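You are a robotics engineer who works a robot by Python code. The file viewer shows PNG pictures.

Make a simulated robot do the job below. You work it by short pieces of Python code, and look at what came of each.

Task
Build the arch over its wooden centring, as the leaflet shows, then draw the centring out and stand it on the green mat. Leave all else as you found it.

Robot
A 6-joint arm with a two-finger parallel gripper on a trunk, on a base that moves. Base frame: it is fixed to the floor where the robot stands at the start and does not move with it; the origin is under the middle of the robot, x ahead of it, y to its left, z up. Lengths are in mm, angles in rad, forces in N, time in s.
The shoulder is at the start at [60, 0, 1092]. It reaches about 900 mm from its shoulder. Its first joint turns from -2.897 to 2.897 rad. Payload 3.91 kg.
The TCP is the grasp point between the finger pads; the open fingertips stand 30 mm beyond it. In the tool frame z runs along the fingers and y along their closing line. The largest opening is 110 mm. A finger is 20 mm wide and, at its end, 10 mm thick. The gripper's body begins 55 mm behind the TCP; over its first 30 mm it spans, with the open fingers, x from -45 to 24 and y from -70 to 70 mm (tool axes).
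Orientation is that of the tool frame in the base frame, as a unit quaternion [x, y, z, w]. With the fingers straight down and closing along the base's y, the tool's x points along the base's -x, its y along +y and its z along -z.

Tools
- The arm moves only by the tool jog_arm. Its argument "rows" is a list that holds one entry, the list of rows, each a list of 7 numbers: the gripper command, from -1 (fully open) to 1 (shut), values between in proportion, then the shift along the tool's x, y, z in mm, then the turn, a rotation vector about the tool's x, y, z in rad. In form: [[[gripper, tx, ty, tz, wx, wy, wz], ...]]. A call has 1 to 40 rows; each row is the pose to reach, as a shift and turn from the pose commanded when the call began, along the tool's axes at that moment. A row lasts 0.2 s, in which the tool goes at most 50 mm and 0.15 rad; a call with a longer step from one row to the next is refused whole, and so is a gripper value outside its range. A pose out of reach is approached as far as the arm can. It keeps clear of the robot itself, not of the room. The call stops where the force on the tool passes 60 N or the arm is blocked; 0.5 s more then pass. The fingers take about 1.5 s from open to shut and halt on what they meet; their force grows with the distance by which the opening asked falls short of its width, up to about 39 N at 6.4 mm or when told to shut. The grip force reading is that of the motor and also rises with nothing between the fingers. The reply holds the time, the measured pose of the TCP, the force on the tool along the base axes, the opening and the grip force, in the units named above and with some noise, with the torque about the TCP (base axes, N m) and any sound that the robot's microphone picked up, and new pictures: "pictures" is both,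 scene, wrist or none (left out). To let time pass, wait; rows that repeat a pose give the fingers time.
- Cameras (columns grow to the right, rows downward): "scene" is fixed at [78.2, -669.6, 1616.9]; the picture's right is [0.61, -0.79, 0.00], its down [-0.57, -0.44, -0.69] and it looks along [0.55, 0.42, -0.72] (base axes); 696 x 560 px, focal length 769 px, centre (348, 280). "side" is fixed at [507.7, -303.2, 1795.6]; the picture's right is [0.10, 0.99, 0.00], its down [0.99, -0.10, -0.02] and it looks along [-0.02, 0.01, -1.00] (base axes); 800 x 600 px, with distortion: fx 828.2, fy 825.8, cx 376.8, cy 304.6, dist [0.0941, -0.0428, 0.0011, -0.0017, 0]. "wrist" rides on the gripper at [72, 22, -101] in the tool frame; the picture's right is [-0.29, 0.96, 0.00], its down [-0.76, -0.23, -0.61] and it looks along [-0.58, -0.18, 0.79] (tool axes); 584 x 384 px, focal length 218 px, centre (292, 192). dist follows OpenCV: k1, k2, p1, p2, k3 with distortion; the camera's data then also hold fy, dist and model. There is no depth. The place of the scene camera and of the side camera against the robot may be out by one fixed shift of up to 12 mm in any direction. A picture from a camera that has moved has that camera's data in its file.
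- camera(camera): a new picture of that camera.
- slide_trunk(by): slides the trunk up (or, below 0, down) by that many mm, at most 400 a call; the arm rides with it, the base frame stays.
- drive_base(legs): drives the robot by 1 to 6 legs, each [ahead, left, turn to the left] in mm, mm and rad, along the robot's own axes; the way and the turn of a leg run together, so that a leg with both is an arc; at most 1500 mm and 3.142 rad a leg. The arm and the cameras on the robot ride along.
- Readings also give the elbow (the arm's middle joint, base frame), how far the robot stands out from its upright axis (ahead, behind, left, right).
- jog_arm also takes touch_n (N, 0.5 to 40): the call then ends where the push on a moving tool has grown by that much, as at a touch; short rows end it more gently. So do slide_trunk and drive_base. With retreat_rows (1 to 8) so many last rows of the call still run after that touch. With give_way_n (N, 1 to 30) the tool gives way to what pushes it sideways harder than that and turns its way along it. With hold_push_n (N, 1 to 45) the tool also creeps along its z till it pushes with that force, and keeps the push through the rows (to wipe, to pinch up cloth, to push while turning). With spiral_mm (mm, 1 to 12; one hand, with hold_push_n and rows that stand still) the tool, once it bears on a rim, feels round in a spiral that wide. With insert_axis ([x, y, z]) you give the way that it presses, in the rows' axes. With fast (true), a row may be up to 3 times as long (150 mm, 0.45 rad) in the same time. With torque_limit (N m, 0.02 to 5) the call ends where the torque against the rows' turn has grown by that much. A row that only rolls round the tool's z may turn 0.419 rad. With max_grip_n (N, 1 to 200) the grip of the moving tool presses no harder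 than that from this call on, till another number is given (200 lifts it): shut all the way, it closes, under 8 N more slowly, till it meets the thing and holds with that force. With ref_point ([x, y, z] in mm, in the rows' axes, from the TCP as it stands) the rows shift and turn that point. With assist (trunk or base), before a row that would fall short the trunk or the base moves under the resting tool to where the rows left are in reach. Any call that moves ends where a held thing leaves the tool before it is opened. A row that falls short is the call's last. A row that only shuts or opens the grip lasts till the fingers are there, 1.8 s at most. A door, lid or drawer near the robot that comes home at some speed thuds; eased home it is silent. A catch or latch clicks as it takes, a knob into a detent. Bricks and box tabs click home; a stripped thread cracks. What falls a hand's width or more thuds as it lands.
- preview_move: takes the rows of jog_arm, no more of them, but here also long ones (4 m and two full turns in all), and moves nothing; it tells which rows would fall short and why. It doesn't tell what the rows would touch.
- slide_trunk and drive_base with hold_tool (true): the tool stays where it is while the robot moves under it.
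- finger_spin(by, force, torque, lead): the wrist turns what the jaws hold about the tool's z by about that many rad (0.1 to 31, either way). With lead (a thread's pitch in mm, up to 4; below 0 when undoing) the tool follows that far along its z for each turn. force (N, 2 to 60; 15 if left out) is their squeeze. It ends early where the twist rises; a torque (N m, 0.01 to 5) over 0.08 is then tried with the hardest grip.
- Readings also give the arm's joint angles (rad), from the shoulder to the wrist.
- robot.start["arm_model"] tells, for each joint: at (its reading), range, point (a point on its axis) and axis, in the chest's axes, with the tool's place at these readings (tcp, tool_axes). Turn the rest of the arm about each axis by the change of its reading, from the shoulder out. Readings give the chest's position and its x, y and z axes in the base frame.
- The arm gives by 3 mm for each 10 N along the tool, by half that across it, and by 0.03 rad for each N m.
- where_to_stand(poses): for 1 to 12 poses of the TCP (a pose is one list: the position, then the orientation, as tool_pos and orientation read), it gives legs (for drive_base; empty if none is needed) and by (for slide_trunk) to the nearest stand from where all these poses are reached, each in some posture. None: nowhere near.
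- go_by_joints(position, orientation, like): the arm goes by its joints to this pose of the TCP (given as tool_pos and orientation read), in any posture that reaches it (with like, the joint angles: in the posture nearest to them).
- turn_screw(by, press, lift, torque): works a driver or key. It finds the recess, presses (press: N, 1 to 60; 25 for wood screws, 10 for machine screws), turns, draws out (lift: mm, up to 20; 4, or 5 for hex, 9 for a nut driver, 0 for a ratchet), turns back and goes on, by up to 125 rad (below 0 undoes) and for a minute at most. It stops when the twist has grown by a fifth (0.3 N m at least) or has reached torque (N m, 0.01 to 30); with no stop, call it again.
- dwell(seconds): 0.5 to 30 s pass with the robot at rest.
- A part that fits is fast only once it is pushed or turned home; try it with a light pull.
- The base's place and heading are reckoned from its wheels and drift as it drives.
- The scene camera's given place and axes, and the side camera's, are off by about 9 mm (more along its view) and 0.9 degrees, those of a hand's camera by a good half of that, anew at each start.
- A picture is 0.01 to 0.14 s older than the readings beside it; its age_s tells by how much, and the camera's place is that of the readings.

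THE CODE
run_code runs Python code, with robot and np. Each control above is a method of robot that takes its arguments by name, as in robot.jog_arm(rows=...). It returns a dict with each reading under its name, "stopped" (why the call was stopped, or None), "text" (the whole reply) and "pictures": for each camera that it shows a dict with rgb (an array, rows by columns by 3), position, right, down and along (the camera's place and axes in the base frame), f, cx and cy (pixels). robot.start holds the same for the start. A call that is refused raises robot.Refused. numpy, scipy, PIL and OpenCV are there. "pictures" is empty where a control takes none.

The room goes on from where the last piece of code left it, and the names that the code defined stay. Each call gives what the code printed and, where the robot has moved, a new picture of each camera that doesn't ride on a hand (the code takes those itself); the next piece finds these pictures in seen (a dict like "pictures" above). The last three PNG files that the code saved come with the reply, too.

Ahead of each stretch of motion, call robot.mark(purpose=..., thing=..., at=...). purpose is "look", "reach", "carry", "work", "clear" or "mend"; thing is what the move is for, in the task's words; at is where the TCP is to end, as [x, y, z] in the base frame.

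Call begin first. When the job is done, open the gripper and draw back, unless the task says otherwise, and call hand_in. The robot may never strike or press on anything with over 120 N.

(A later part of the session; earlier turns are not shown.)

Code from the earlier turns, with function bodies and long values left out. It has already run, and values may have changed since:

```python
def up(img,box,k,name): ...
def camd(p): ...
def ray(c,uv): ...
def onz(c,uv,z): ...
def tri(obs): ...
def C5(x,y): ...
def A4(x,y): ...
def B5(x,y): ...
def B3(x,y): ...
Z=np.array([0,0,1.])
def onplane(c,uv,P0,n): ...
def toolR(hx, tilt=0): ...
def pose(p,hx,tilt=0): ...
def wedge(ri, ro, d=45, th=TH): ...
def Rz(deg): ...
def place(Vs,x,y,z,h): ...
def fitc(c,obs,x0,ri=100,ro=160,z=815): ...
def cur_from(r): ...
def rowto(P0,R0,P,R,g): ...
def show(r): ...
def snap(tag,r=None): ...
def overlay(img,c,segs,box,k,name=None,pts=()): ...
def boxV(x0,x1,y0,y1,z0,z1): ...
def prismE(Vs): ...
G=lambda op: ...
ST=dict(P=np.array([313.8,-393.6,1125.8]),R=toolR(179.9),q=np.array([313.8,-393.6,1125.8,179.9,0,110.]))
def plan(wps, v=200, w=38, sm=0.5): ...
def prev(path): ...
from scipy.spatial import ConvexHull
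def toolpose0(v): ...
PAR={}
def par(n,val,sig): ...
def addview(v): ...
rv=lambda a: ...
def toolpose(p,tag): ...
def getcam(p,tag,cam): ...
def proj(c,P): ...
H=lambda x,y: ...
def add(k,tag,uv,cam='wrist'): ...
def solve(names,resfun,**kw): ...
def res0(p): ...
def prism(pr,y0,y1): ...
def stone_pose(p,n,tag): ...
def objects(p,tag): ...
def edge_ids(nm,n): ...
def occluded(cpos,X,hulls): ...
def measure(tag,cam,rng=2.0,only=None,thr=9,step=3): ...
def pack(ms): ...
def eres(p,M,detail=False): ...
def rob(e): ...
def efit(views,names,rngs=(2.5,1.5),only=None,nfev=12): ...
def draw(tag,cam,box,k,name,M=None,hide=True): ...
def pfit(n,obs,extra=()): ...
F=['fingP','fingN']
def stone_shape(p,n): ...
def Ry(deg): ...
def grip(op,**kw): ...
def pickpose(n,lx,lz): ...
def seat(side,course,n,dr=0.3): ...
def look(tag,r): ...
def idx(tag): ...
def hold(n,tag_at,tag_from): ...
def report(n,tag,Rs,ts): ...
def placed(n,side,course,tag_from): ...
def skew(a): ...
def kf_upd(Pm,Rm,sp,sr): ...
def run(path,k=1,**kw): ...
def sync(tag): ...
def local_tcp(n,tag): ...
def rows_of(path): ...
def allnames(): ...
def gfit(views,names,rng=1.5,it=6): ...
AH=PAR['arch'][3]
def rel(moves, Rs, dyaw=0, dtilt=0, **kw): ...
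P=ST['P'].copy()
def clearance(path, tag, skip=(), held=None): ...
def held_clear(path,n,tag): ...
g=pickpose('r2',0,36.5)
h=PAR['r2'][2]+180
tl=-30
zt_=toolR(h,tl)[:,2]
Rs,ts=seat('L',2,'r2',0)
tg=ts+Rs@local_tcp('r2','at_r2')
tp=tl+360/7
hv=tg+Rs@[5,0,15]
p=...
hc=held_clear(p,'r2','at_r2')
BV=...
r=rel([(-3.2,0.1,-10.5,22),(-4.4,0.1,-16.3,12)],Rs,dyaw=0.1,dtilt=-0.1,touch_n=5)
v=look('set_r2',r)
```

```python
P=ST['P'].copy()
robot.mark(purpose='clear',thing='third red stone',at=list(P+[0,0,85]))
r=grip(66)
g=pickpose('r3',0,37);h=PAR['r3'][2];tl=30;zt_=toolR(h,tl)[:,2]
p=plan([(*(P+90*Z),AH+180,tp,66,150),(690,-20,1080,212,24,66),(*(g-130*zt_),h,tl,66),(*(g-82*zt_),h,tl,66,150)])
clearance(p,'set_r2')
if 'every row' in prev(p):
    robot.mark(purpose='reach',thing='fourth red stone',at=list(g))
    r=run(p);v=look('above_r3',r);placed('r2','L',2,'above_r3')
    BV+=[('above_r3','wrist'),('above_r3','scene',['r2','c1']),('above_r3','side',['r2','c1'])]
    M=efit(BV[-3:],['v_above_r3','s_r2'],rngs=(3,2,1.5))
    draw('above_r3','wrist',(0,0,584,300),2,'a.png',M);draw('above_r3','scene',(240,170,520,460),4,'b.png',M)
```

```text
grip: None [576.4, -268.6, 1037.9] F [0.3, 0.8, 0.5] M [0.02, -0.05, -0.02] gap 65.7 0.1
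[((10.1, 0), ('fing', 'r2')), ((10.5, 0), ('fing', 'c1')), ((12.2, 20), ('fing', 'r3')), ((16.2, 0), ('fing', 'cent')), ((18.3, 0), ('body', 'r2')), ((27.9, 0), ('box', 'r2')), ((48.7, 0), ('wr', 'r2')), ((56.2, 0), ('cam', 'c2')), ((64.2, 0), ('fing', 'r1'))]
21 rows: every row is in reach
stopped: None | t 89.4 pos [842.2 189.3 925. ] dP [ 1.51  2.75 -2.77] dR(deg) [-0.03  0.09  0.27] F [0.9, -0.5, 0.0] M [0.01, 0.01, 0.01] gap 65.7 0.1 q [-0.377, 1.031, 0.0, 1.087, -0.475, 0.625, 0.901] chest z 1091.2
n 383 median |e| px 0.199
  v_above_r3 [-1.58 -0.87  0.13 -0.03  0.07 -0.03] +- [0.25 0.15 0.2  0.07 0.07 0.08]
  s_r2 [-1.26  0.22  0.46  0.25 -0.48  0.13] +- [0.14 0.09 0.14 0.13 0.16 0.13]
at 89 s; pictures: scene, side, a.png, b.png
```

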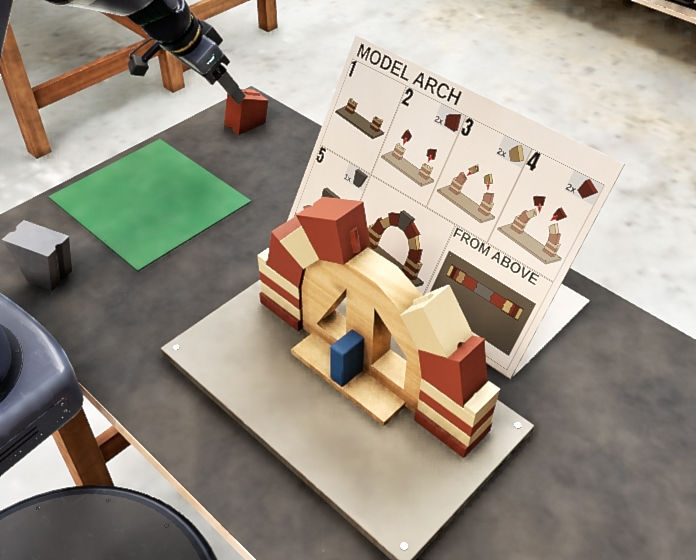

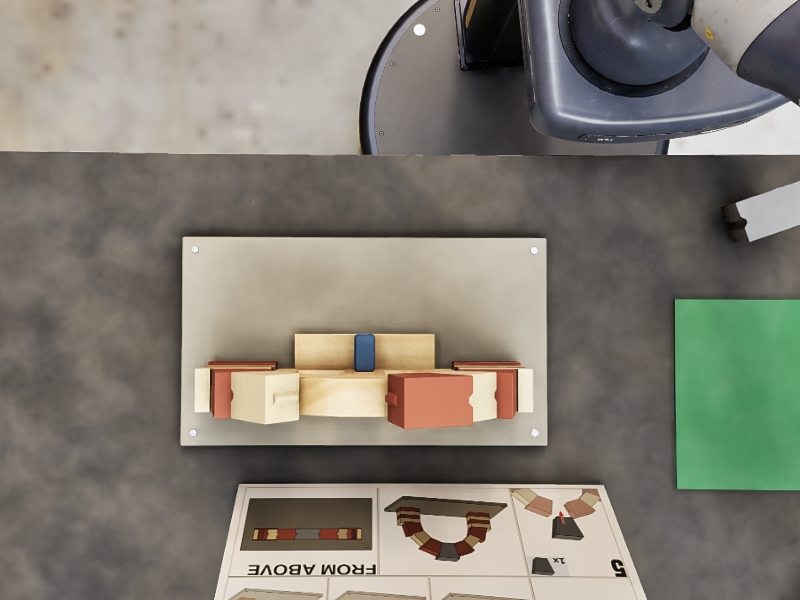

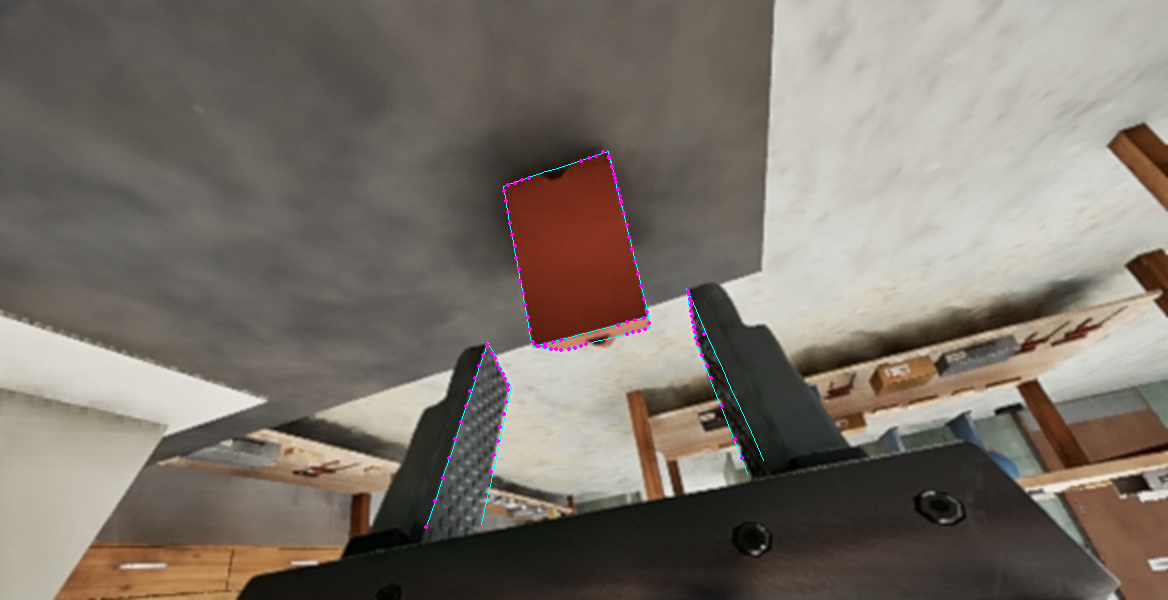

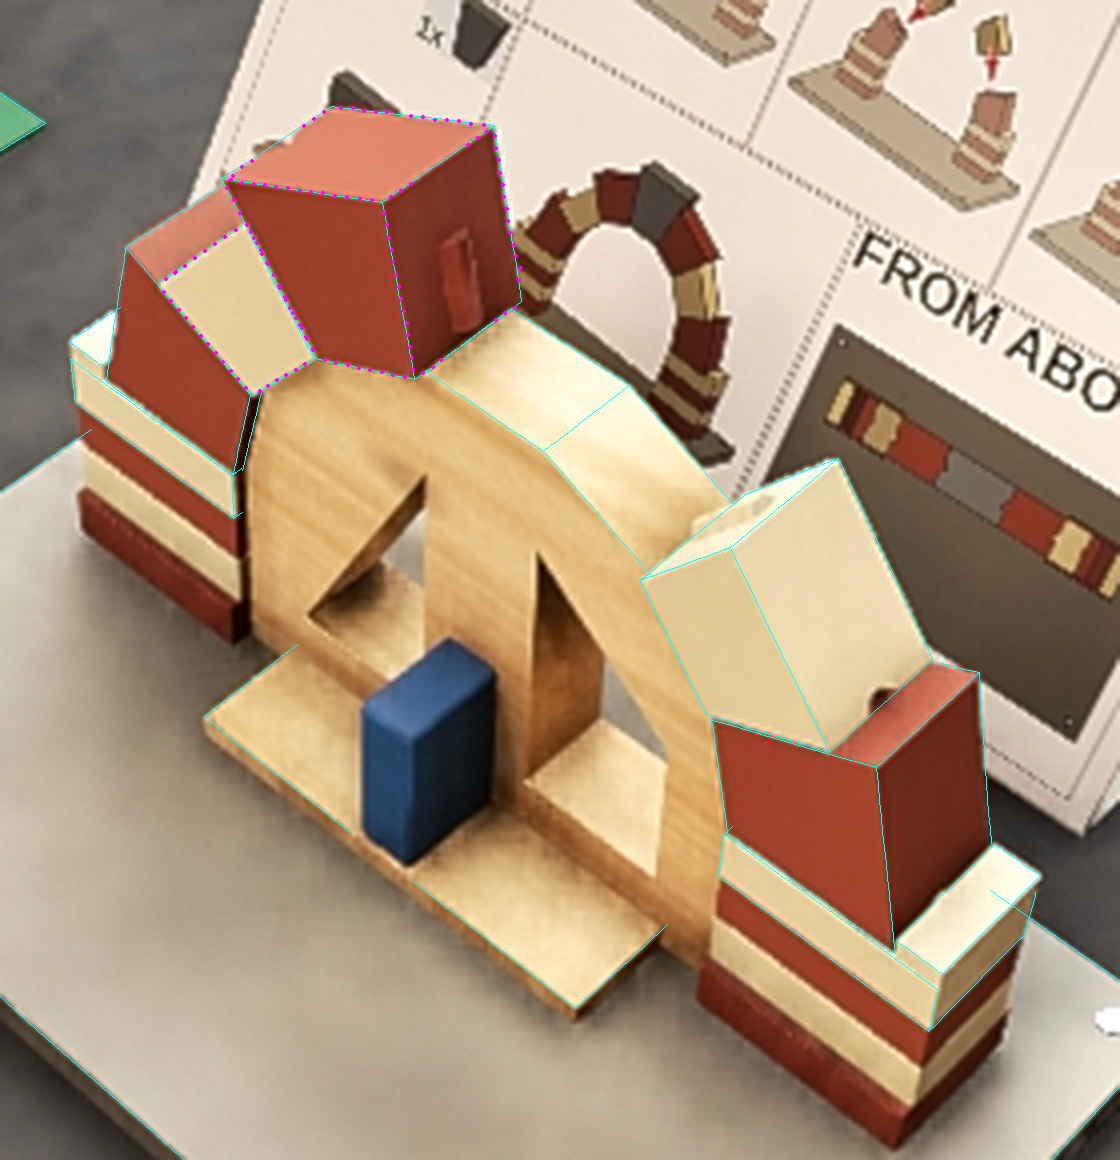

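```python
M=gfit(BV,allnames());print(PAR['r3'],PAR['arch'],PAR['cent']);AH=PAR['arch'][3]
sync('above_r3')
g=pickpose('r3',0,36.5);h=PAR['r3'][2];tl=30;zt_=toolR(h,tl)[:,2]
robot.mark(purpose='reach',thing='fourth red stone',at=list(g))
p=plan([(*(g-62*zt_),h,tl,66,100),(*g,h,tl,66,90)]);clearance(p,'above_r3')
r=run(p);v=look('at_r3',r)
assert not r['stopped']
M=efit([('at_r3','wrist'),('at_r3','scene',F)],['v_at_r3'],rngs=(4,3,2,1.5));sync('at_r3')
r=grip(0)
Rs,ts=seat('R',2,'r3',0);tg=ts+Rs@local_tcp('r3','at_r3');tp=tl-360/7;hv=tg+Rs@[5,0,15]
robot.mark(purpose='carry',thing='fourth red stone',at=list(tg))
p=plan([(g[0]-10,g[1],g[2]+45,h,tl,0,120),(700,-30,1075,215,6,0),(595,-240,1150,252,-14,0),(*(hv+88*Z),AH+180,tp,0),(*(hv+40*Z),AH+180,tp,0,150),(*hv,AH+180,tp,0,90)])
clearance(p,'at_r3',skip=('r3',),held=45);hc=held_clear(p,'r3','at_r3')
if 'every row' in prev(p) and 40<r['finger_gap']<47 and hc>=6:
    r=run(p);v=look('hov_r3',r)
    hold('r3','at_r3','hov_r3')
    NV=[('hov_r3','wrist'),('hov_r3','scene',F+['r3'])];BV+=[('at_r3','wrist')]+NV
    M=efit(NV,['v_hov_r3','h_r3'],rngs=(3,2,1.5))
    report('r3','hov_r3',Rs,ts)
    draw('hov_r3','wrist',(80,0,500,300),3,'a.png',M);draw('hov_r3','scene',(320,190,480,360),6,'b.png',M)
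```

```text
6838 median 0.17267611100401248 0.17351382550032818
[881.79 179.36 168.95] [ 571.91 -322.57  915.31   84.07] [ 0.02 -0.11  0.02]
sync [-0.62  0.91 -0.37] [0.08 0.11 0.19] left [-0.07  0.1  -0.04]
[((9.5, 0), ('fing', 'r3')), ((13.7, 6), ('body', 'r3')), ((18.1, 6), ('box', 'r3')), ((46.1, 6), ('wr', 'r3')), ((63.9, 6), ('cam', 'mat')), ((79.2, 5), ('body', 'mat')), ((80.7, 6), ('cam', 'r3')), ((89.8, 4), ('fing', 'mat')), ((99.3, 6), ('box', 'mat'))]
stopped: None | t 91.9 pos [880.2 178.6 858.3] dP [-1.59 -0.76  1.97] dR(deg) [0.08 0.08 0.14] F [-0.4, 0.1, 0.2] M [-0.02, 0.03, 0.0] gap 65.7 0.0 q [-0.337, 1.232, 0.0, 0.902, -0.461, 0.595, 0.857] chest z 1091.2
n 78 median |e| px 0.238
  v_at_r3 [-0.44  0.47 -0.94 -0.04 -0.    0.02] +- [0.17 0.09 0.2  0.07 0.08 0.08]
sync [-1.34 -0.09  1.25] [0.1  0.05 0.1 ] left [-0.4  -0.03  0.38]
grip: None [880.4, 178.9, 858.4] F [-0.4, 0.3, 0.2] M [0.0, -0.01, -0.04] gap 44.4 38.7
tcp in stone [ 1.63  0.57 38.19]
[((18.7, 25), ('box', 'r2')), ((21.2, 25), ('fing', 'cent')), ((22.5, 25), ('fing', 'c2')), ((35.6, 18), ('fing', 'r2')), ((37.4, 25), ('body', 'r2')), ((53.8, 16), ('fing', 'c1')), ((56.6, 8), ('fing', '_leaf')), ((58.5, 25), ('wr', 'r2')), ((61.6, 7), ('body', '_leaf'))]
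[(228, '_leaf'), (227, '_leaf'), (221, '_leaf'), (206, '_leaf'), (177, '_leaf'), (146, '_leaf'), (115, '_leaf'), (84, '_leaf'), (65, '_leaf'), (62, '_leaf'), (87, '_leaf'), (92, 'r2'), (73, 'r1'), (62, 'r1'), (57, 'r2'), (53, 'r2'), (45, 'c1'), (36, 'r2'), (20, 'r2'), (30, 'r2'), (45, 'r2'), (50, 'c2'), (35, 'c2'), (22, 'cent'), (13, 'cent'), (10, 'cent')]
26 rows: every row is in reach
stopped: None | t 99.1 pos [ 567.6 -367.1 1054.5] dP [ 0.19 -1.16 -0.79] dR(deg) [-0.02  0.11 -0.03] F [0.1, -0.5, -0.9] M [0.01, 0.01, 0.01] gap 44.4 38.6 q [0.674, 0.576, 0.0, 1.424, -0.384, 0.97, -1.95] chest z 1091.5
n 208 median |e| px 0.184
  v_hov_r3 [-0.54 -0.28  0.21  0.04  0.02 -0.02] +- [0.11 0.12 0.23 0.04 0.04 0.05]
  h_r3 [ 0.55 -0.07  0.23  0.03  0.24  0.05] +- [0.11 0.09 0.25 0.18 0.35 0.16]
r3 offset from seat (radial, depth, normal) [ 6.17 -0.17 14.2 ] rot [-0.21 -0.12  0.05]
at 99 s; pictures: scene, side, a.png, b.png
```

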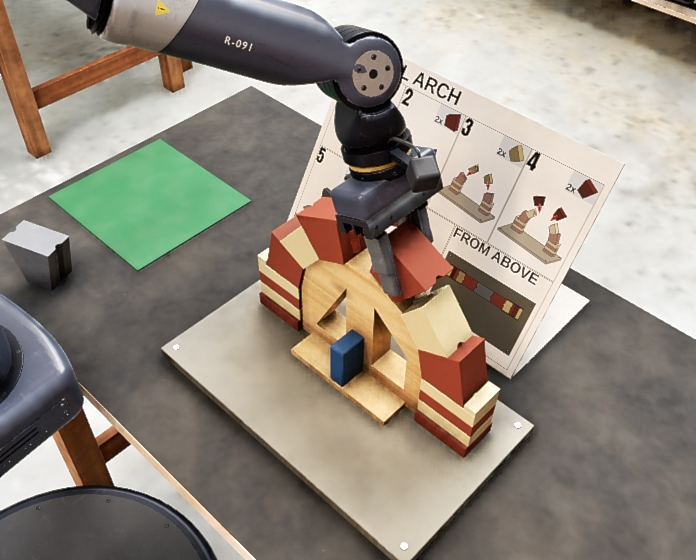

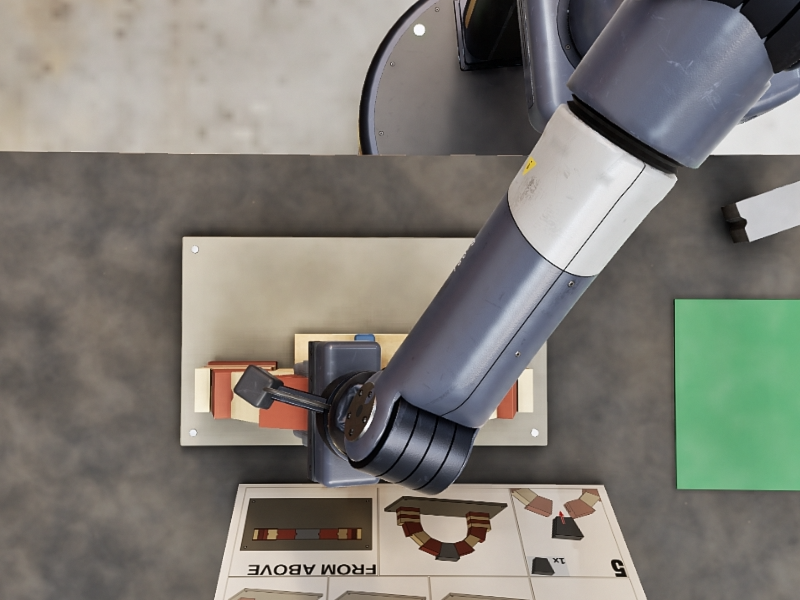

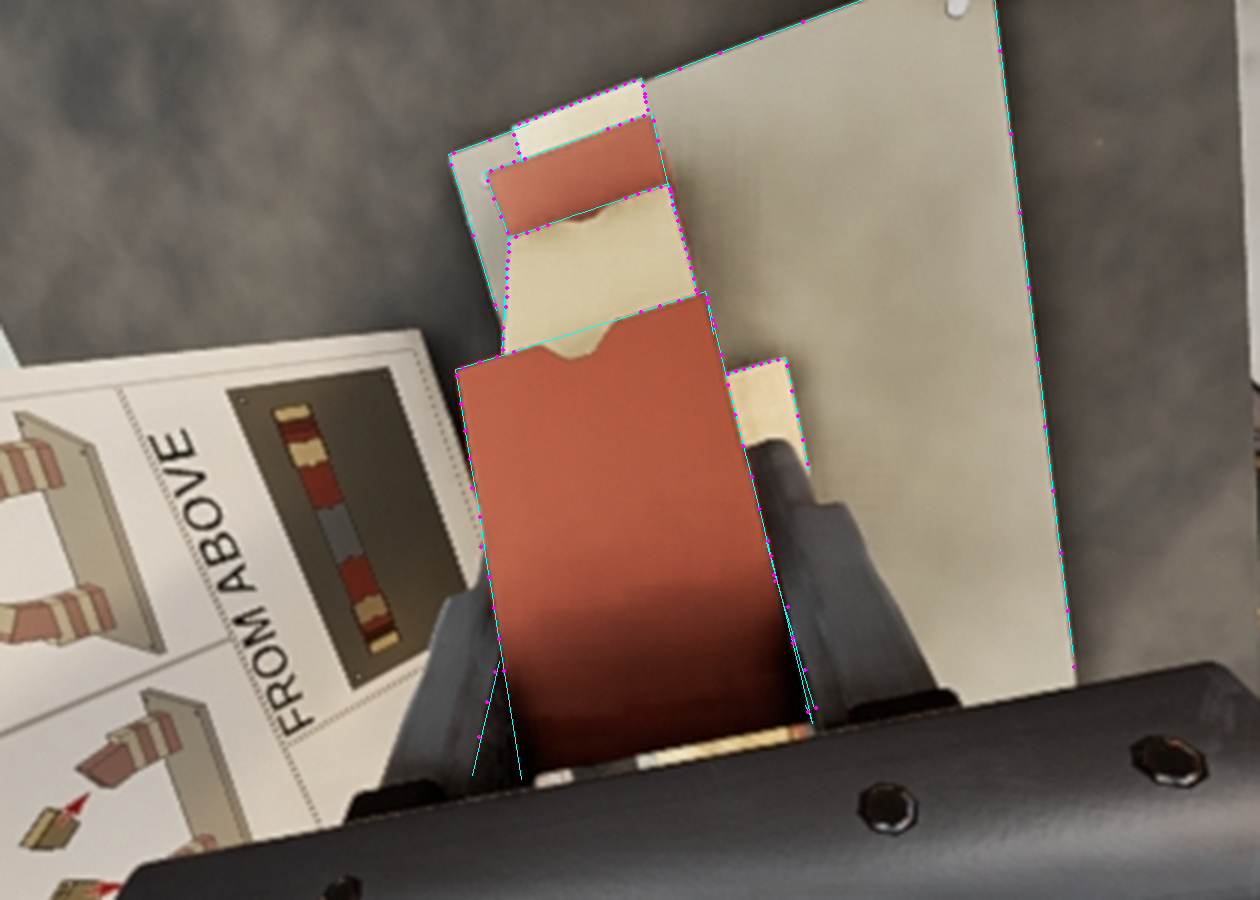

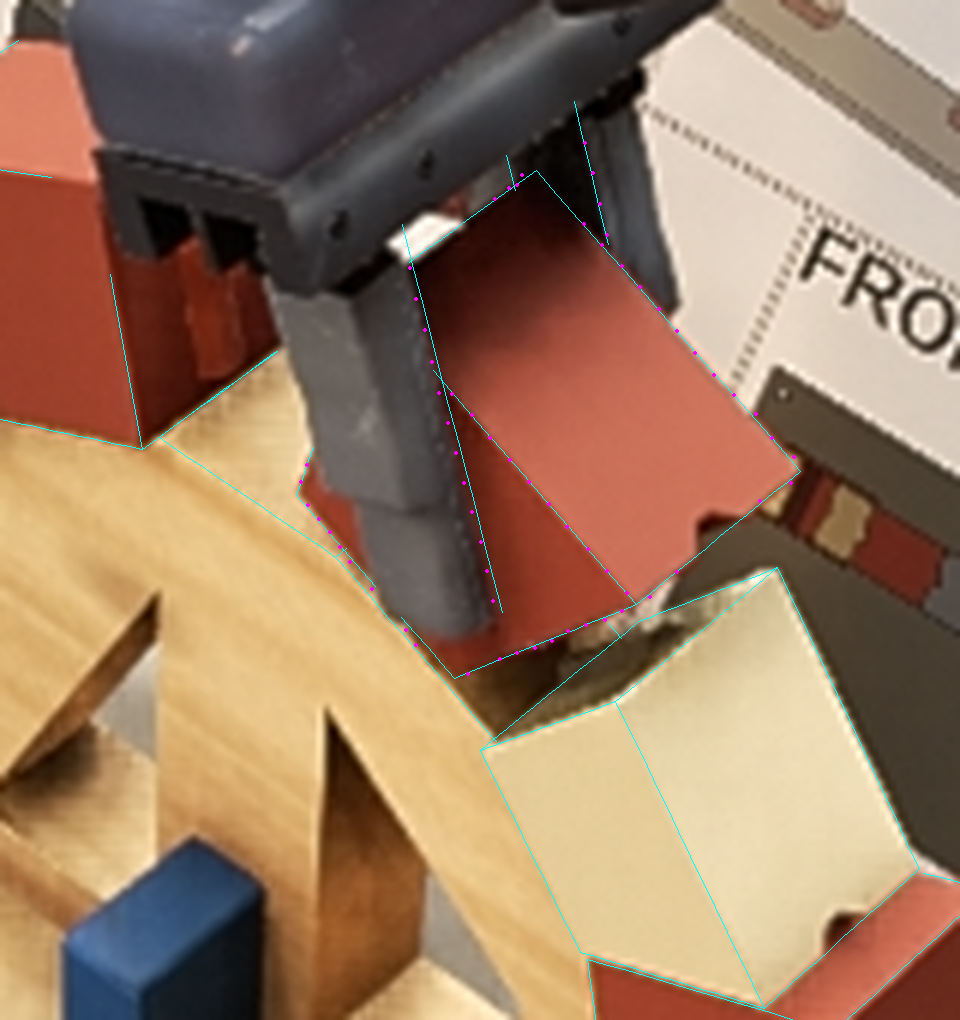

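```python
sync('hov_r3')
r=rel([(-4.9,0.3,-8.8,22),(-6.7,0.3,-14.4,12)],Rs,dyaw=0.1,touch_n=5);v=look('set_r3',r)
M=efit([('set_r3','wrist'),('set_r3','scene',F+['r3'])],['v_set_r3'],rngs=(3,2,1.5))
report('r3','set_r3',Rs,ts)
up(v['scene'],(320,200,480,370),5,'b.png')
```

```text
sync [-0.34  0.24  1.  ] [ 0.06  0.2  -0.1 ] left [-0.04  0.03  0.11]
stopped: None | t 100.5 pos [ 568.  -372.7 1042.6] dP [1.17 1.02 1.26] dR(deg) [-0.02  0.11 -0.13] F [-0.3, -0.7, -0.9] M [0.0, 0.0, 0.01] gap 44.4 39.0 q [0.684, 0.604, 0.0, 1.424, -0.391, 0.941, -1.948] chest z 1091.5
n 203 median |e| px 0.182
  v_set_r3 [-0.47 -0.16  0.37  0.08  0.07 -0.03] +- [0.1  0.1  0.17 0.04 0.04 0.05]
r3 offset from seat (radial, depth, normal) [-0.5   0.63  1.54] rot [-0.27 -0.07  0.05]
at 101 s; pictures: scene, side, b.png
```

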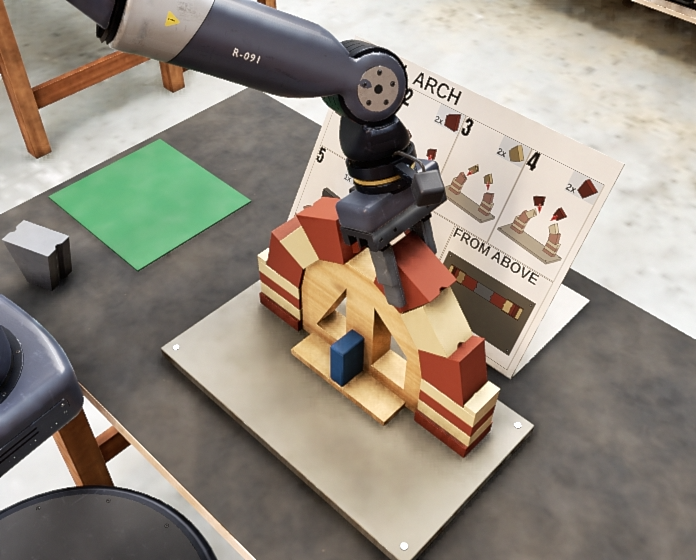

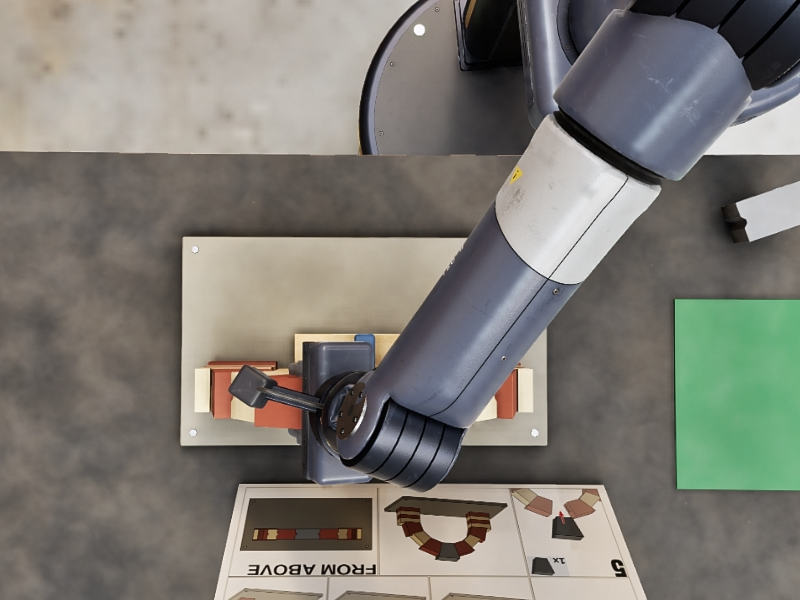

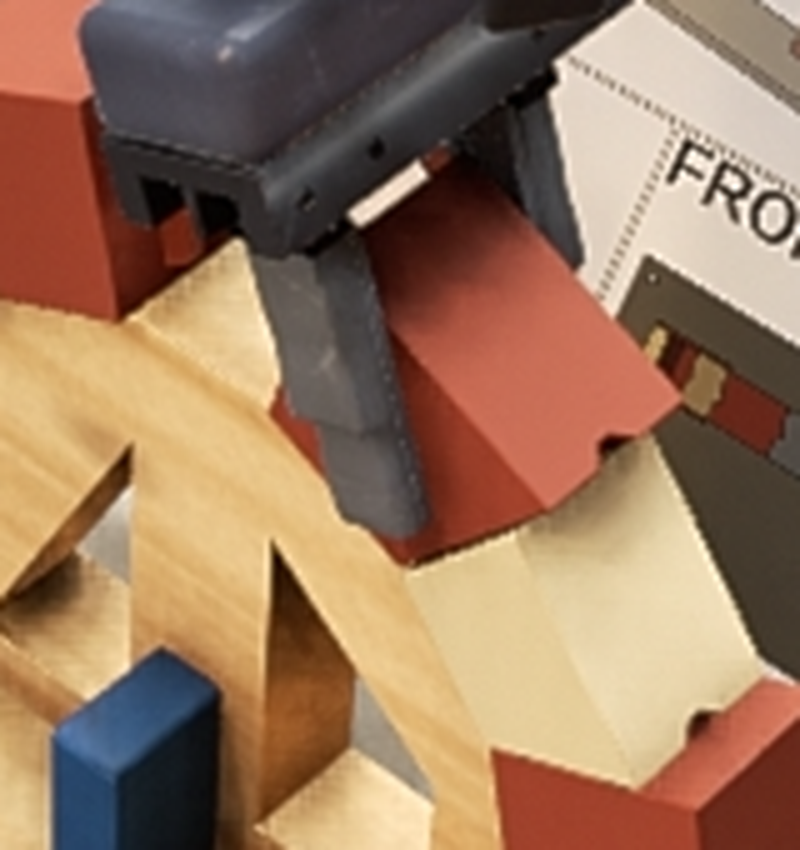

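```python
r=rel([(-0.1,-0.3,-1.8,12)],Rs,touch_n=5);v=look('set2_r3',r)
M=efit([('set2_r3','wrist'),('set2_r3','scene',F+['r3'])],['v_set2_r3'],rngs=(3,2,1.5))
d,a=report('r3','set2_r3',Rs,ts)
```

```text
stopped: None | t 101.1 pos [ 567.8 -373.5 1041.6] dP [1.4  1.53 1.46] dR(deg) [-0.02  0.11 -0.13] F [0.4, 0.7, -0.2] M [0.01, -0.03, 0.01] gap 44.4 38.6 q [0.686, 0.606, 0.0, 1.424, -0.391, 0.939, -1.95] chest z 1091.5
n 208 median |e| px 0.151
  v_set2_r3 [-0.46 -0.58  0.3   0.09  0.09 -0.02] +- [0.1  0.09 0.16 0.04 0.04 0.05]
r3 offset from seat (radial, depth, normal) [-0.59  0.38  0.13] rot [-0.26 -0.13  0.05]
at 101 s; pictures: scene, side
```

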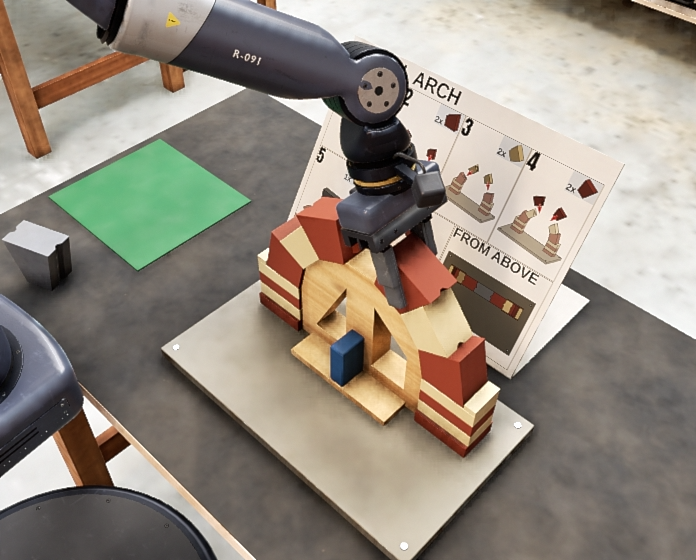

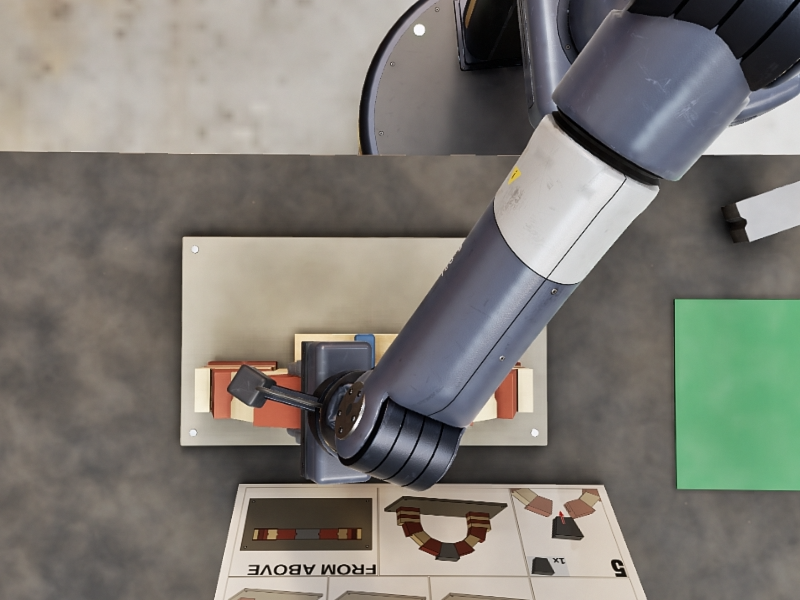

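```python
P=ST['P'].copy()
robot.mark(purpose='clear',thing='fourth red stone',at=list(P+[0,0,90]))
r=grip(66)
g=pickpose('key',0,50);h=PAR['key'][2]+180
p=plan([(*(P+95*Z),AH+180,tp,66,150),(530,-150,1125,272,-8,66),(g[0]+10,g[1]-15,g[2]+135,h,0,66),(*(g+75*Z),h,0,66,150)])
clearance(p,'set2_r3')
if 'every row' in prev(p):
    robot.mark(purpose='reach',thing='keystone',at=list(g))
    r=run(p);v=look('above_key',r);placed('r3','R',2,'above_key')
    BV+=[('above_key','wrist'),('above_key','scene'),('above_key','side')]
    M=efit(BV[-3:],['v_above_key','s_r3'],rngs=(3,2,1.5))
    draw('above_key','wrist',(0,0,584,300),2,'a.png',M);up(v['scene'],(240,170,520,460),4,'b.png');up(v['side'],(180,320,550,450),4,'c.png')
```

```text
grip: None [565.9, -372.7, 1040.8] F [-0.2, -0.1, 0.7] M [0.02, -0.01, 0.02] gap 65.6 0.1
[((9.9, 0), ('fing', 'r3')), ((10.0, 0), ('fing', 'c2')), ((16.7, 0), ('fing', 'cent')), ((18.6, 0), ('body', 'r3')), ((20.3, 21), ('fing', 'key')), ((22.9, 0), ('box', 'r3')), ((23.7, 0), ('box', 'r2')), ((26.5, 6), ('fing', 'r2')), ((41.6, 0), ('body', 'r2'))]
22 rows: every row is in reach
stopped: None | t 107.4 pos [426.3 137.2 945.6] dP [0.66 0.   0.77] dR(deg) [-0.09  0.07 -0.09] F [0.1, 0.4, -0.7] M [-0.01, -0.01, 0.06] gap 65.6 0.0 q [-0.572, 0.339, 0.0, 2.211, -0.003, 0.595, -1.229] chest z 1091.1
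n 1550 median |e| px 0.173
  v_above_key [-0.31 -1.34 -0.13 -0.08  0.08 -0.04] +- [0.08 0.12 0.2  0.06 0.04 0.04]
  s_r3 [-1.15  0.33  0.23 -0.08 -0.2   0.02] +- [0.18 0.1  0.12 0.17 0.23 0.14]
at 107 s; pictures: scene, side, a.png, b.png, c.png
```

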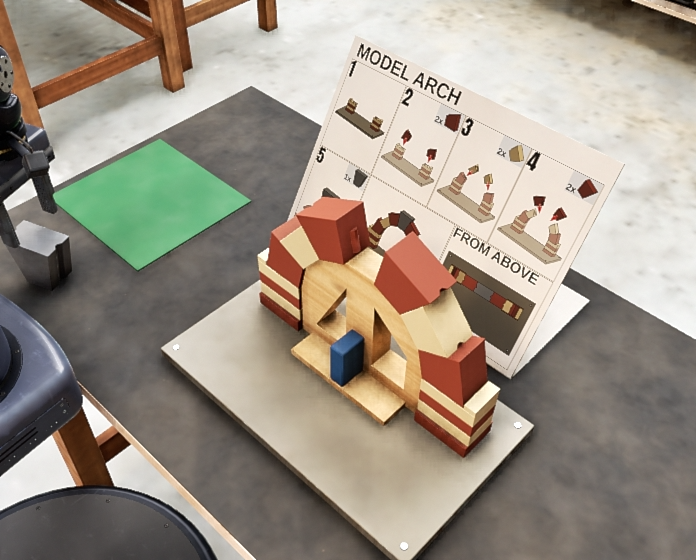

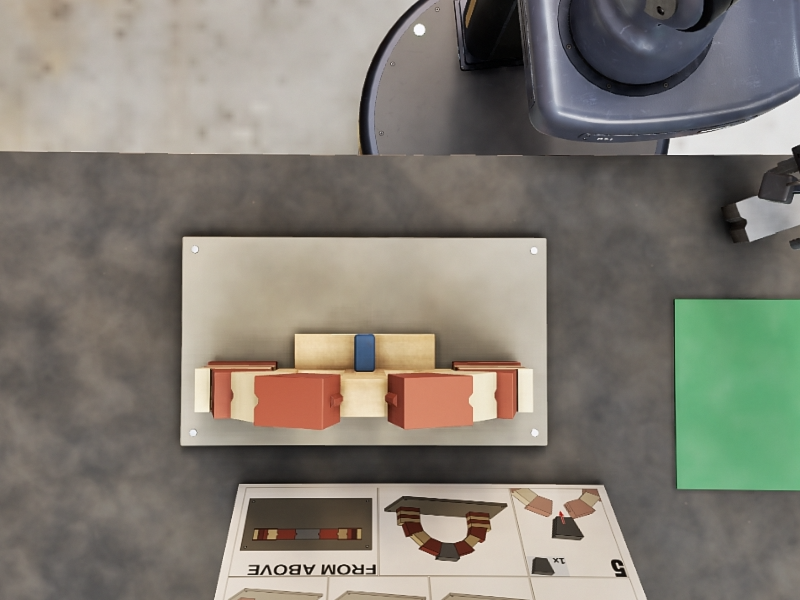

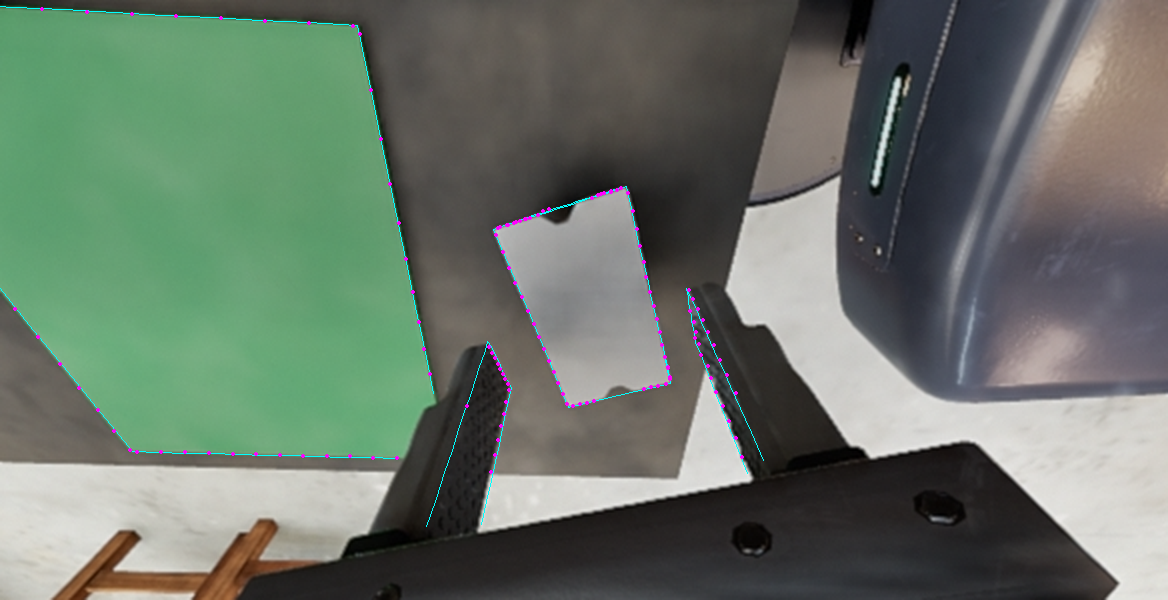

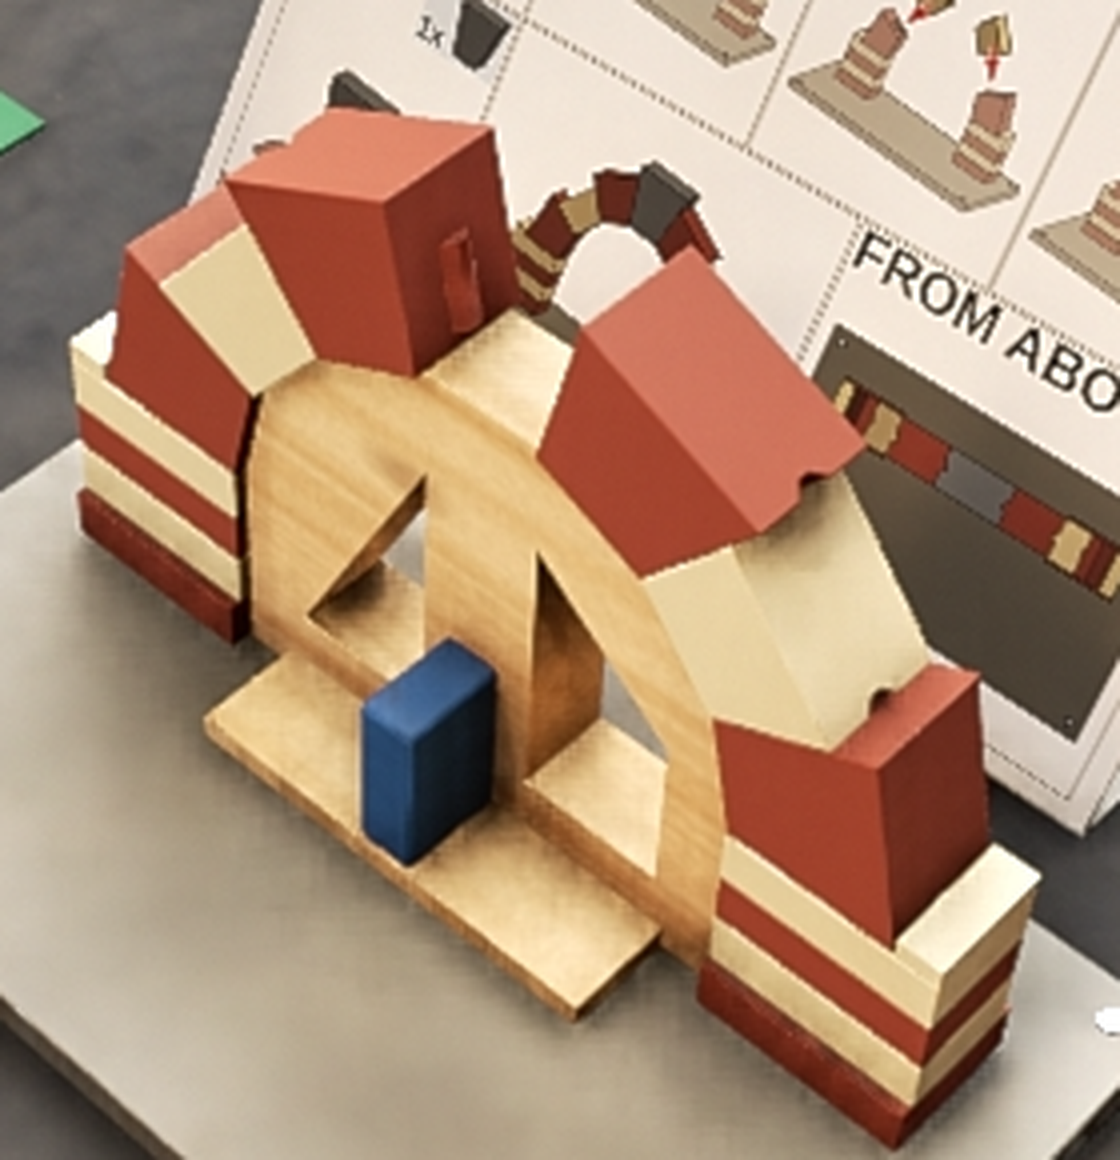

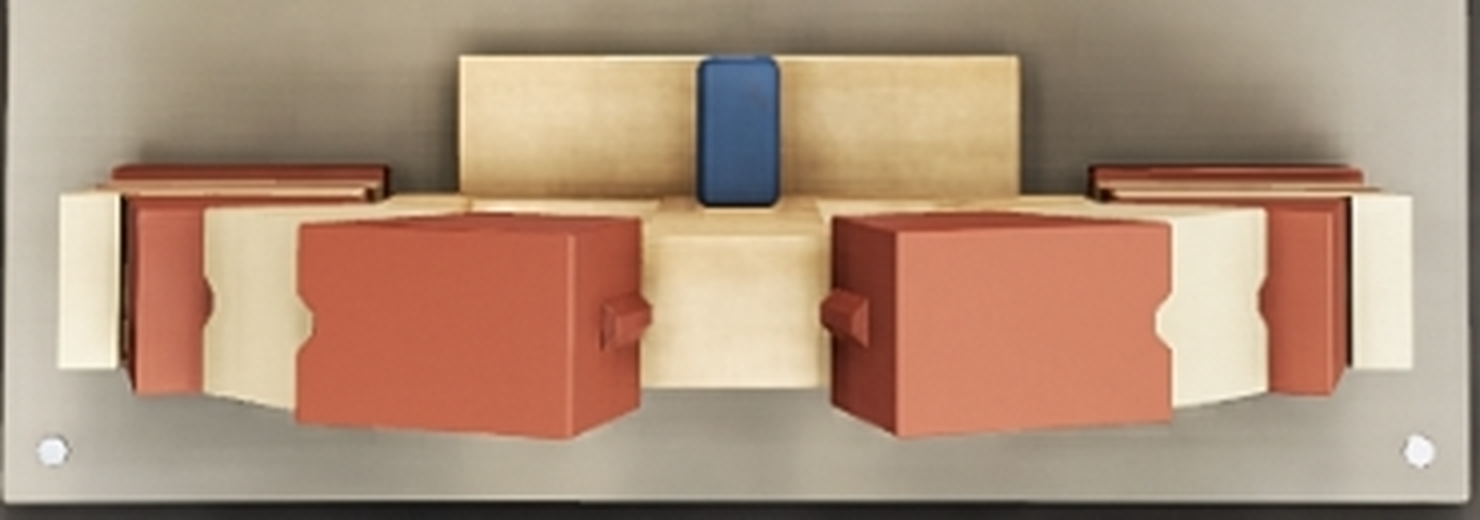

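```python
M=gfit(BV,allnames());AH=PAR['arch'][3]
for k in PAR:
    if k.startswith('s_') or k in('key','arch','cent','keyd','red','cream','cdim'): print(k,PAR[k])
O=objects(PAR,'above_key');Ra=Rz(AH);A0=PAR['arch'][:3]
print((O['r2'][[2,3,6,7]]-A0)@Ra);print((O['r3'][[2,3,6,7]]-A0)@Ra)
sync('above_key')
g=pickpose('key',0,49.5);h=PAR['key'][2]+180
robot.mark(purpose='reach',thing='keystone',at=list(g))
r=run(plan([(*(g+58*Z),h,0,66,100),(*g,h,0,66,90)]));v=look('at_key',r)
assert not r['stopped']
M=efit([('at_key','wrist'),('at_key','scene',F)],['v_at_key'],rngs=(4,3,2,1.5));sync('at_key')
r=grip(0)
Rs,ts=Ra,A0+[0,0,97.5];tg=ts+Rs@local_tcp('key','at_key');hv=tg+40*Z
robot.mark(purpose='carry',thing='keystone',at=list(tg))
p=plan([(g[0],g[1],g[2]+45,h,0,0,120),(520,-90,1110,274,0,0),(560,-250,1158,266,0,0),(tg[0],tg[1],1155,AH+180,0,0,160),(*hv,AH+180,0,0,70)])
clearance(p,'at_key',skip=('key',),held=45);hc=held_clear(p,'key','at_key')
if 'every row' in prev(p) and 40<r['finger_gap']<47 and hc>=6:
    r=run(p);v=look('hov_key',r)
    hold('key','at_key','hov_key')
    NV=[('hov_key','wrist'),('hov_key','scene',F+['key'])];BV+=[('at_key','wrist')]+NV
    M=efit(NV,['v_hov_key','h_key'],rngs=(3,2,1.5))
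    report('key','hov_key',Rs,ts)
    draw('hov_key','wrist',(80,0,500,300),3,'a.png',M);draw('hov_key','scene',(300,130,460,300),6,'b.png',M)
```

```text
8672 median 0.1745714542921089 0.17537479410695883
arch [ 571.99 -322.48  915.29   84.06]
cent [-0.   -0.1   0.01]
cdim [100.3   99.61  99.88  99.78  17.8   -1.34]
red [ 98.13 157.43  44.47  25.61]
cream [ 98.15 142.83  44.74  25.72]
keyd [22.05 39.41 74.67 44.49]
key [425.77 137.25 103.24]
s_r1 [-0.37 -0.33  0.24  0.02  0.24 -0.21]
s_r4 [ 0.44  0.52  0.44  0.16 -0.45 -0.12]
s_c1 [-1.02  0.36  0.44  0.28 -0.42 -0.16]
s_c2 [-1.17  0.32  0.11 -0.21  0.41 -0.14]
s_r2 [-1.33  0.24  0.41  0.23 -0.52  0.09]
s_r3 [-1.13  0.28  0.22 -0.13 -0.35  0.  ]
[[ 35.14 -22.25 153.94]
 [ 22.37 -22.23  96.03]
 [ 34.96  22.22 153.99]
 [ 22.18  22.24  96.09]]
[[-35.44  21.81 154.17]
 [-22.5   21.87  96.3 ]
 [-35.52 -22.67 154.1 ]
 [-22.58 -22.61  96.23]]
sync [ 0.3  -0.79 -0.15] [-0.2   0.08 -0.11] left [ 0.03 -0.09 -0.01]
stopped: None | t 109.2 pos [425.8 137.7 869.6] dP [0.03 0.45 0.25] dR(deg) [-0.18  0.14 -0.08] F [0.3, -0.2, -0.8] M [0.01, -0.02, -0.03] gap 65.6 0.0 q [-0.572, 0.625, 0.0, 2.231, -0.007, 0.29, -1.223] chest z 1091.1
n 103 median |e| px 0.215
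  v_at_key [ 0.46 -1.47  0.01 -0.02 -0.03 -0.06] +- [0.05 0.08 0.16 0.05 0.05 0.05]
sync [ 0.28 -1.5   0.04] [-0.19  0.1  -0.14] left [ 0.09 -0.45  0.01]
grip: None [425.4, 136.8, 869.6] F [0.5, 0.5, 1.4] M [-0.03, -0.02, -0.01] gap 44.6 38.8
tcp in stone [-1.44  0.05 49.59]
[((24.0, 22), ('fing', 'r3')), ((26.4, 22), ('fing', 'r2')), ((55.7, 0), ('fing', 'mat')), ((58.2, 14), ('fing', 'c1')), ((61.2, 22), ('fing', 'cent')), ((61.5, 22), ('body', 'r2')), ((62.2, 22), ('body', 'r3')), ((66.7, 22), ('box', 'r3')), ((70.5, 22), ('box', 'r2'))]
[(189, 'plate'), (178, 'c1'), (175, 'c1'), (166, 'plate'), (143, 'plate'), (126, 'plate'), (122, 'lipL'), (106, 'lipL'), (87, 'lipL'), (85, 'r2'), (70, 'r2'), (58, 'r2'), (54, 'r2'), (49, 'r2'), (43, 'r2'), (34, 'r2'), (26, 'r2'), (22, 'r2'), (17, 'r2'), (14, 'r2'), (11, 'r2'), (9, 'r2'), (9, 'r2')]
23 rows: every row is in reach
stopped: None | t 116.1 pos [ 571.7 -321.4 1102.3] dP [-0.14  2.51 -0.08] dR(deg) [ 0.01  0.16 -0.14] F [0.5, -0.3, -1.4] M [-0.01, 0.01, -0.01] gap 44.6 38.9 q [0.726, 0.548, 0.0, 1.271, -0.002, 1.326, -2.194] chest z 1092.3
n 200 median |e| px 0.149
  v_hov_key [ 0.05 -0.11 -0.45  0.04  0.03  0.05] +- [0.12 0.12 0.21 0.04 0.04 0.06]
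  h_key [ 0.41 -0.23  1.11  0.11  0.32 -0.17] +- [0.09 0.08 0.2  0.13 0.09 0.13]
key offset from seat (radial, depth, normal) [ 1.38  0.53 38.08] rot [0.15 0.09 0.07]
at 116 s; pictures: scene, side, a.png, b.png
```

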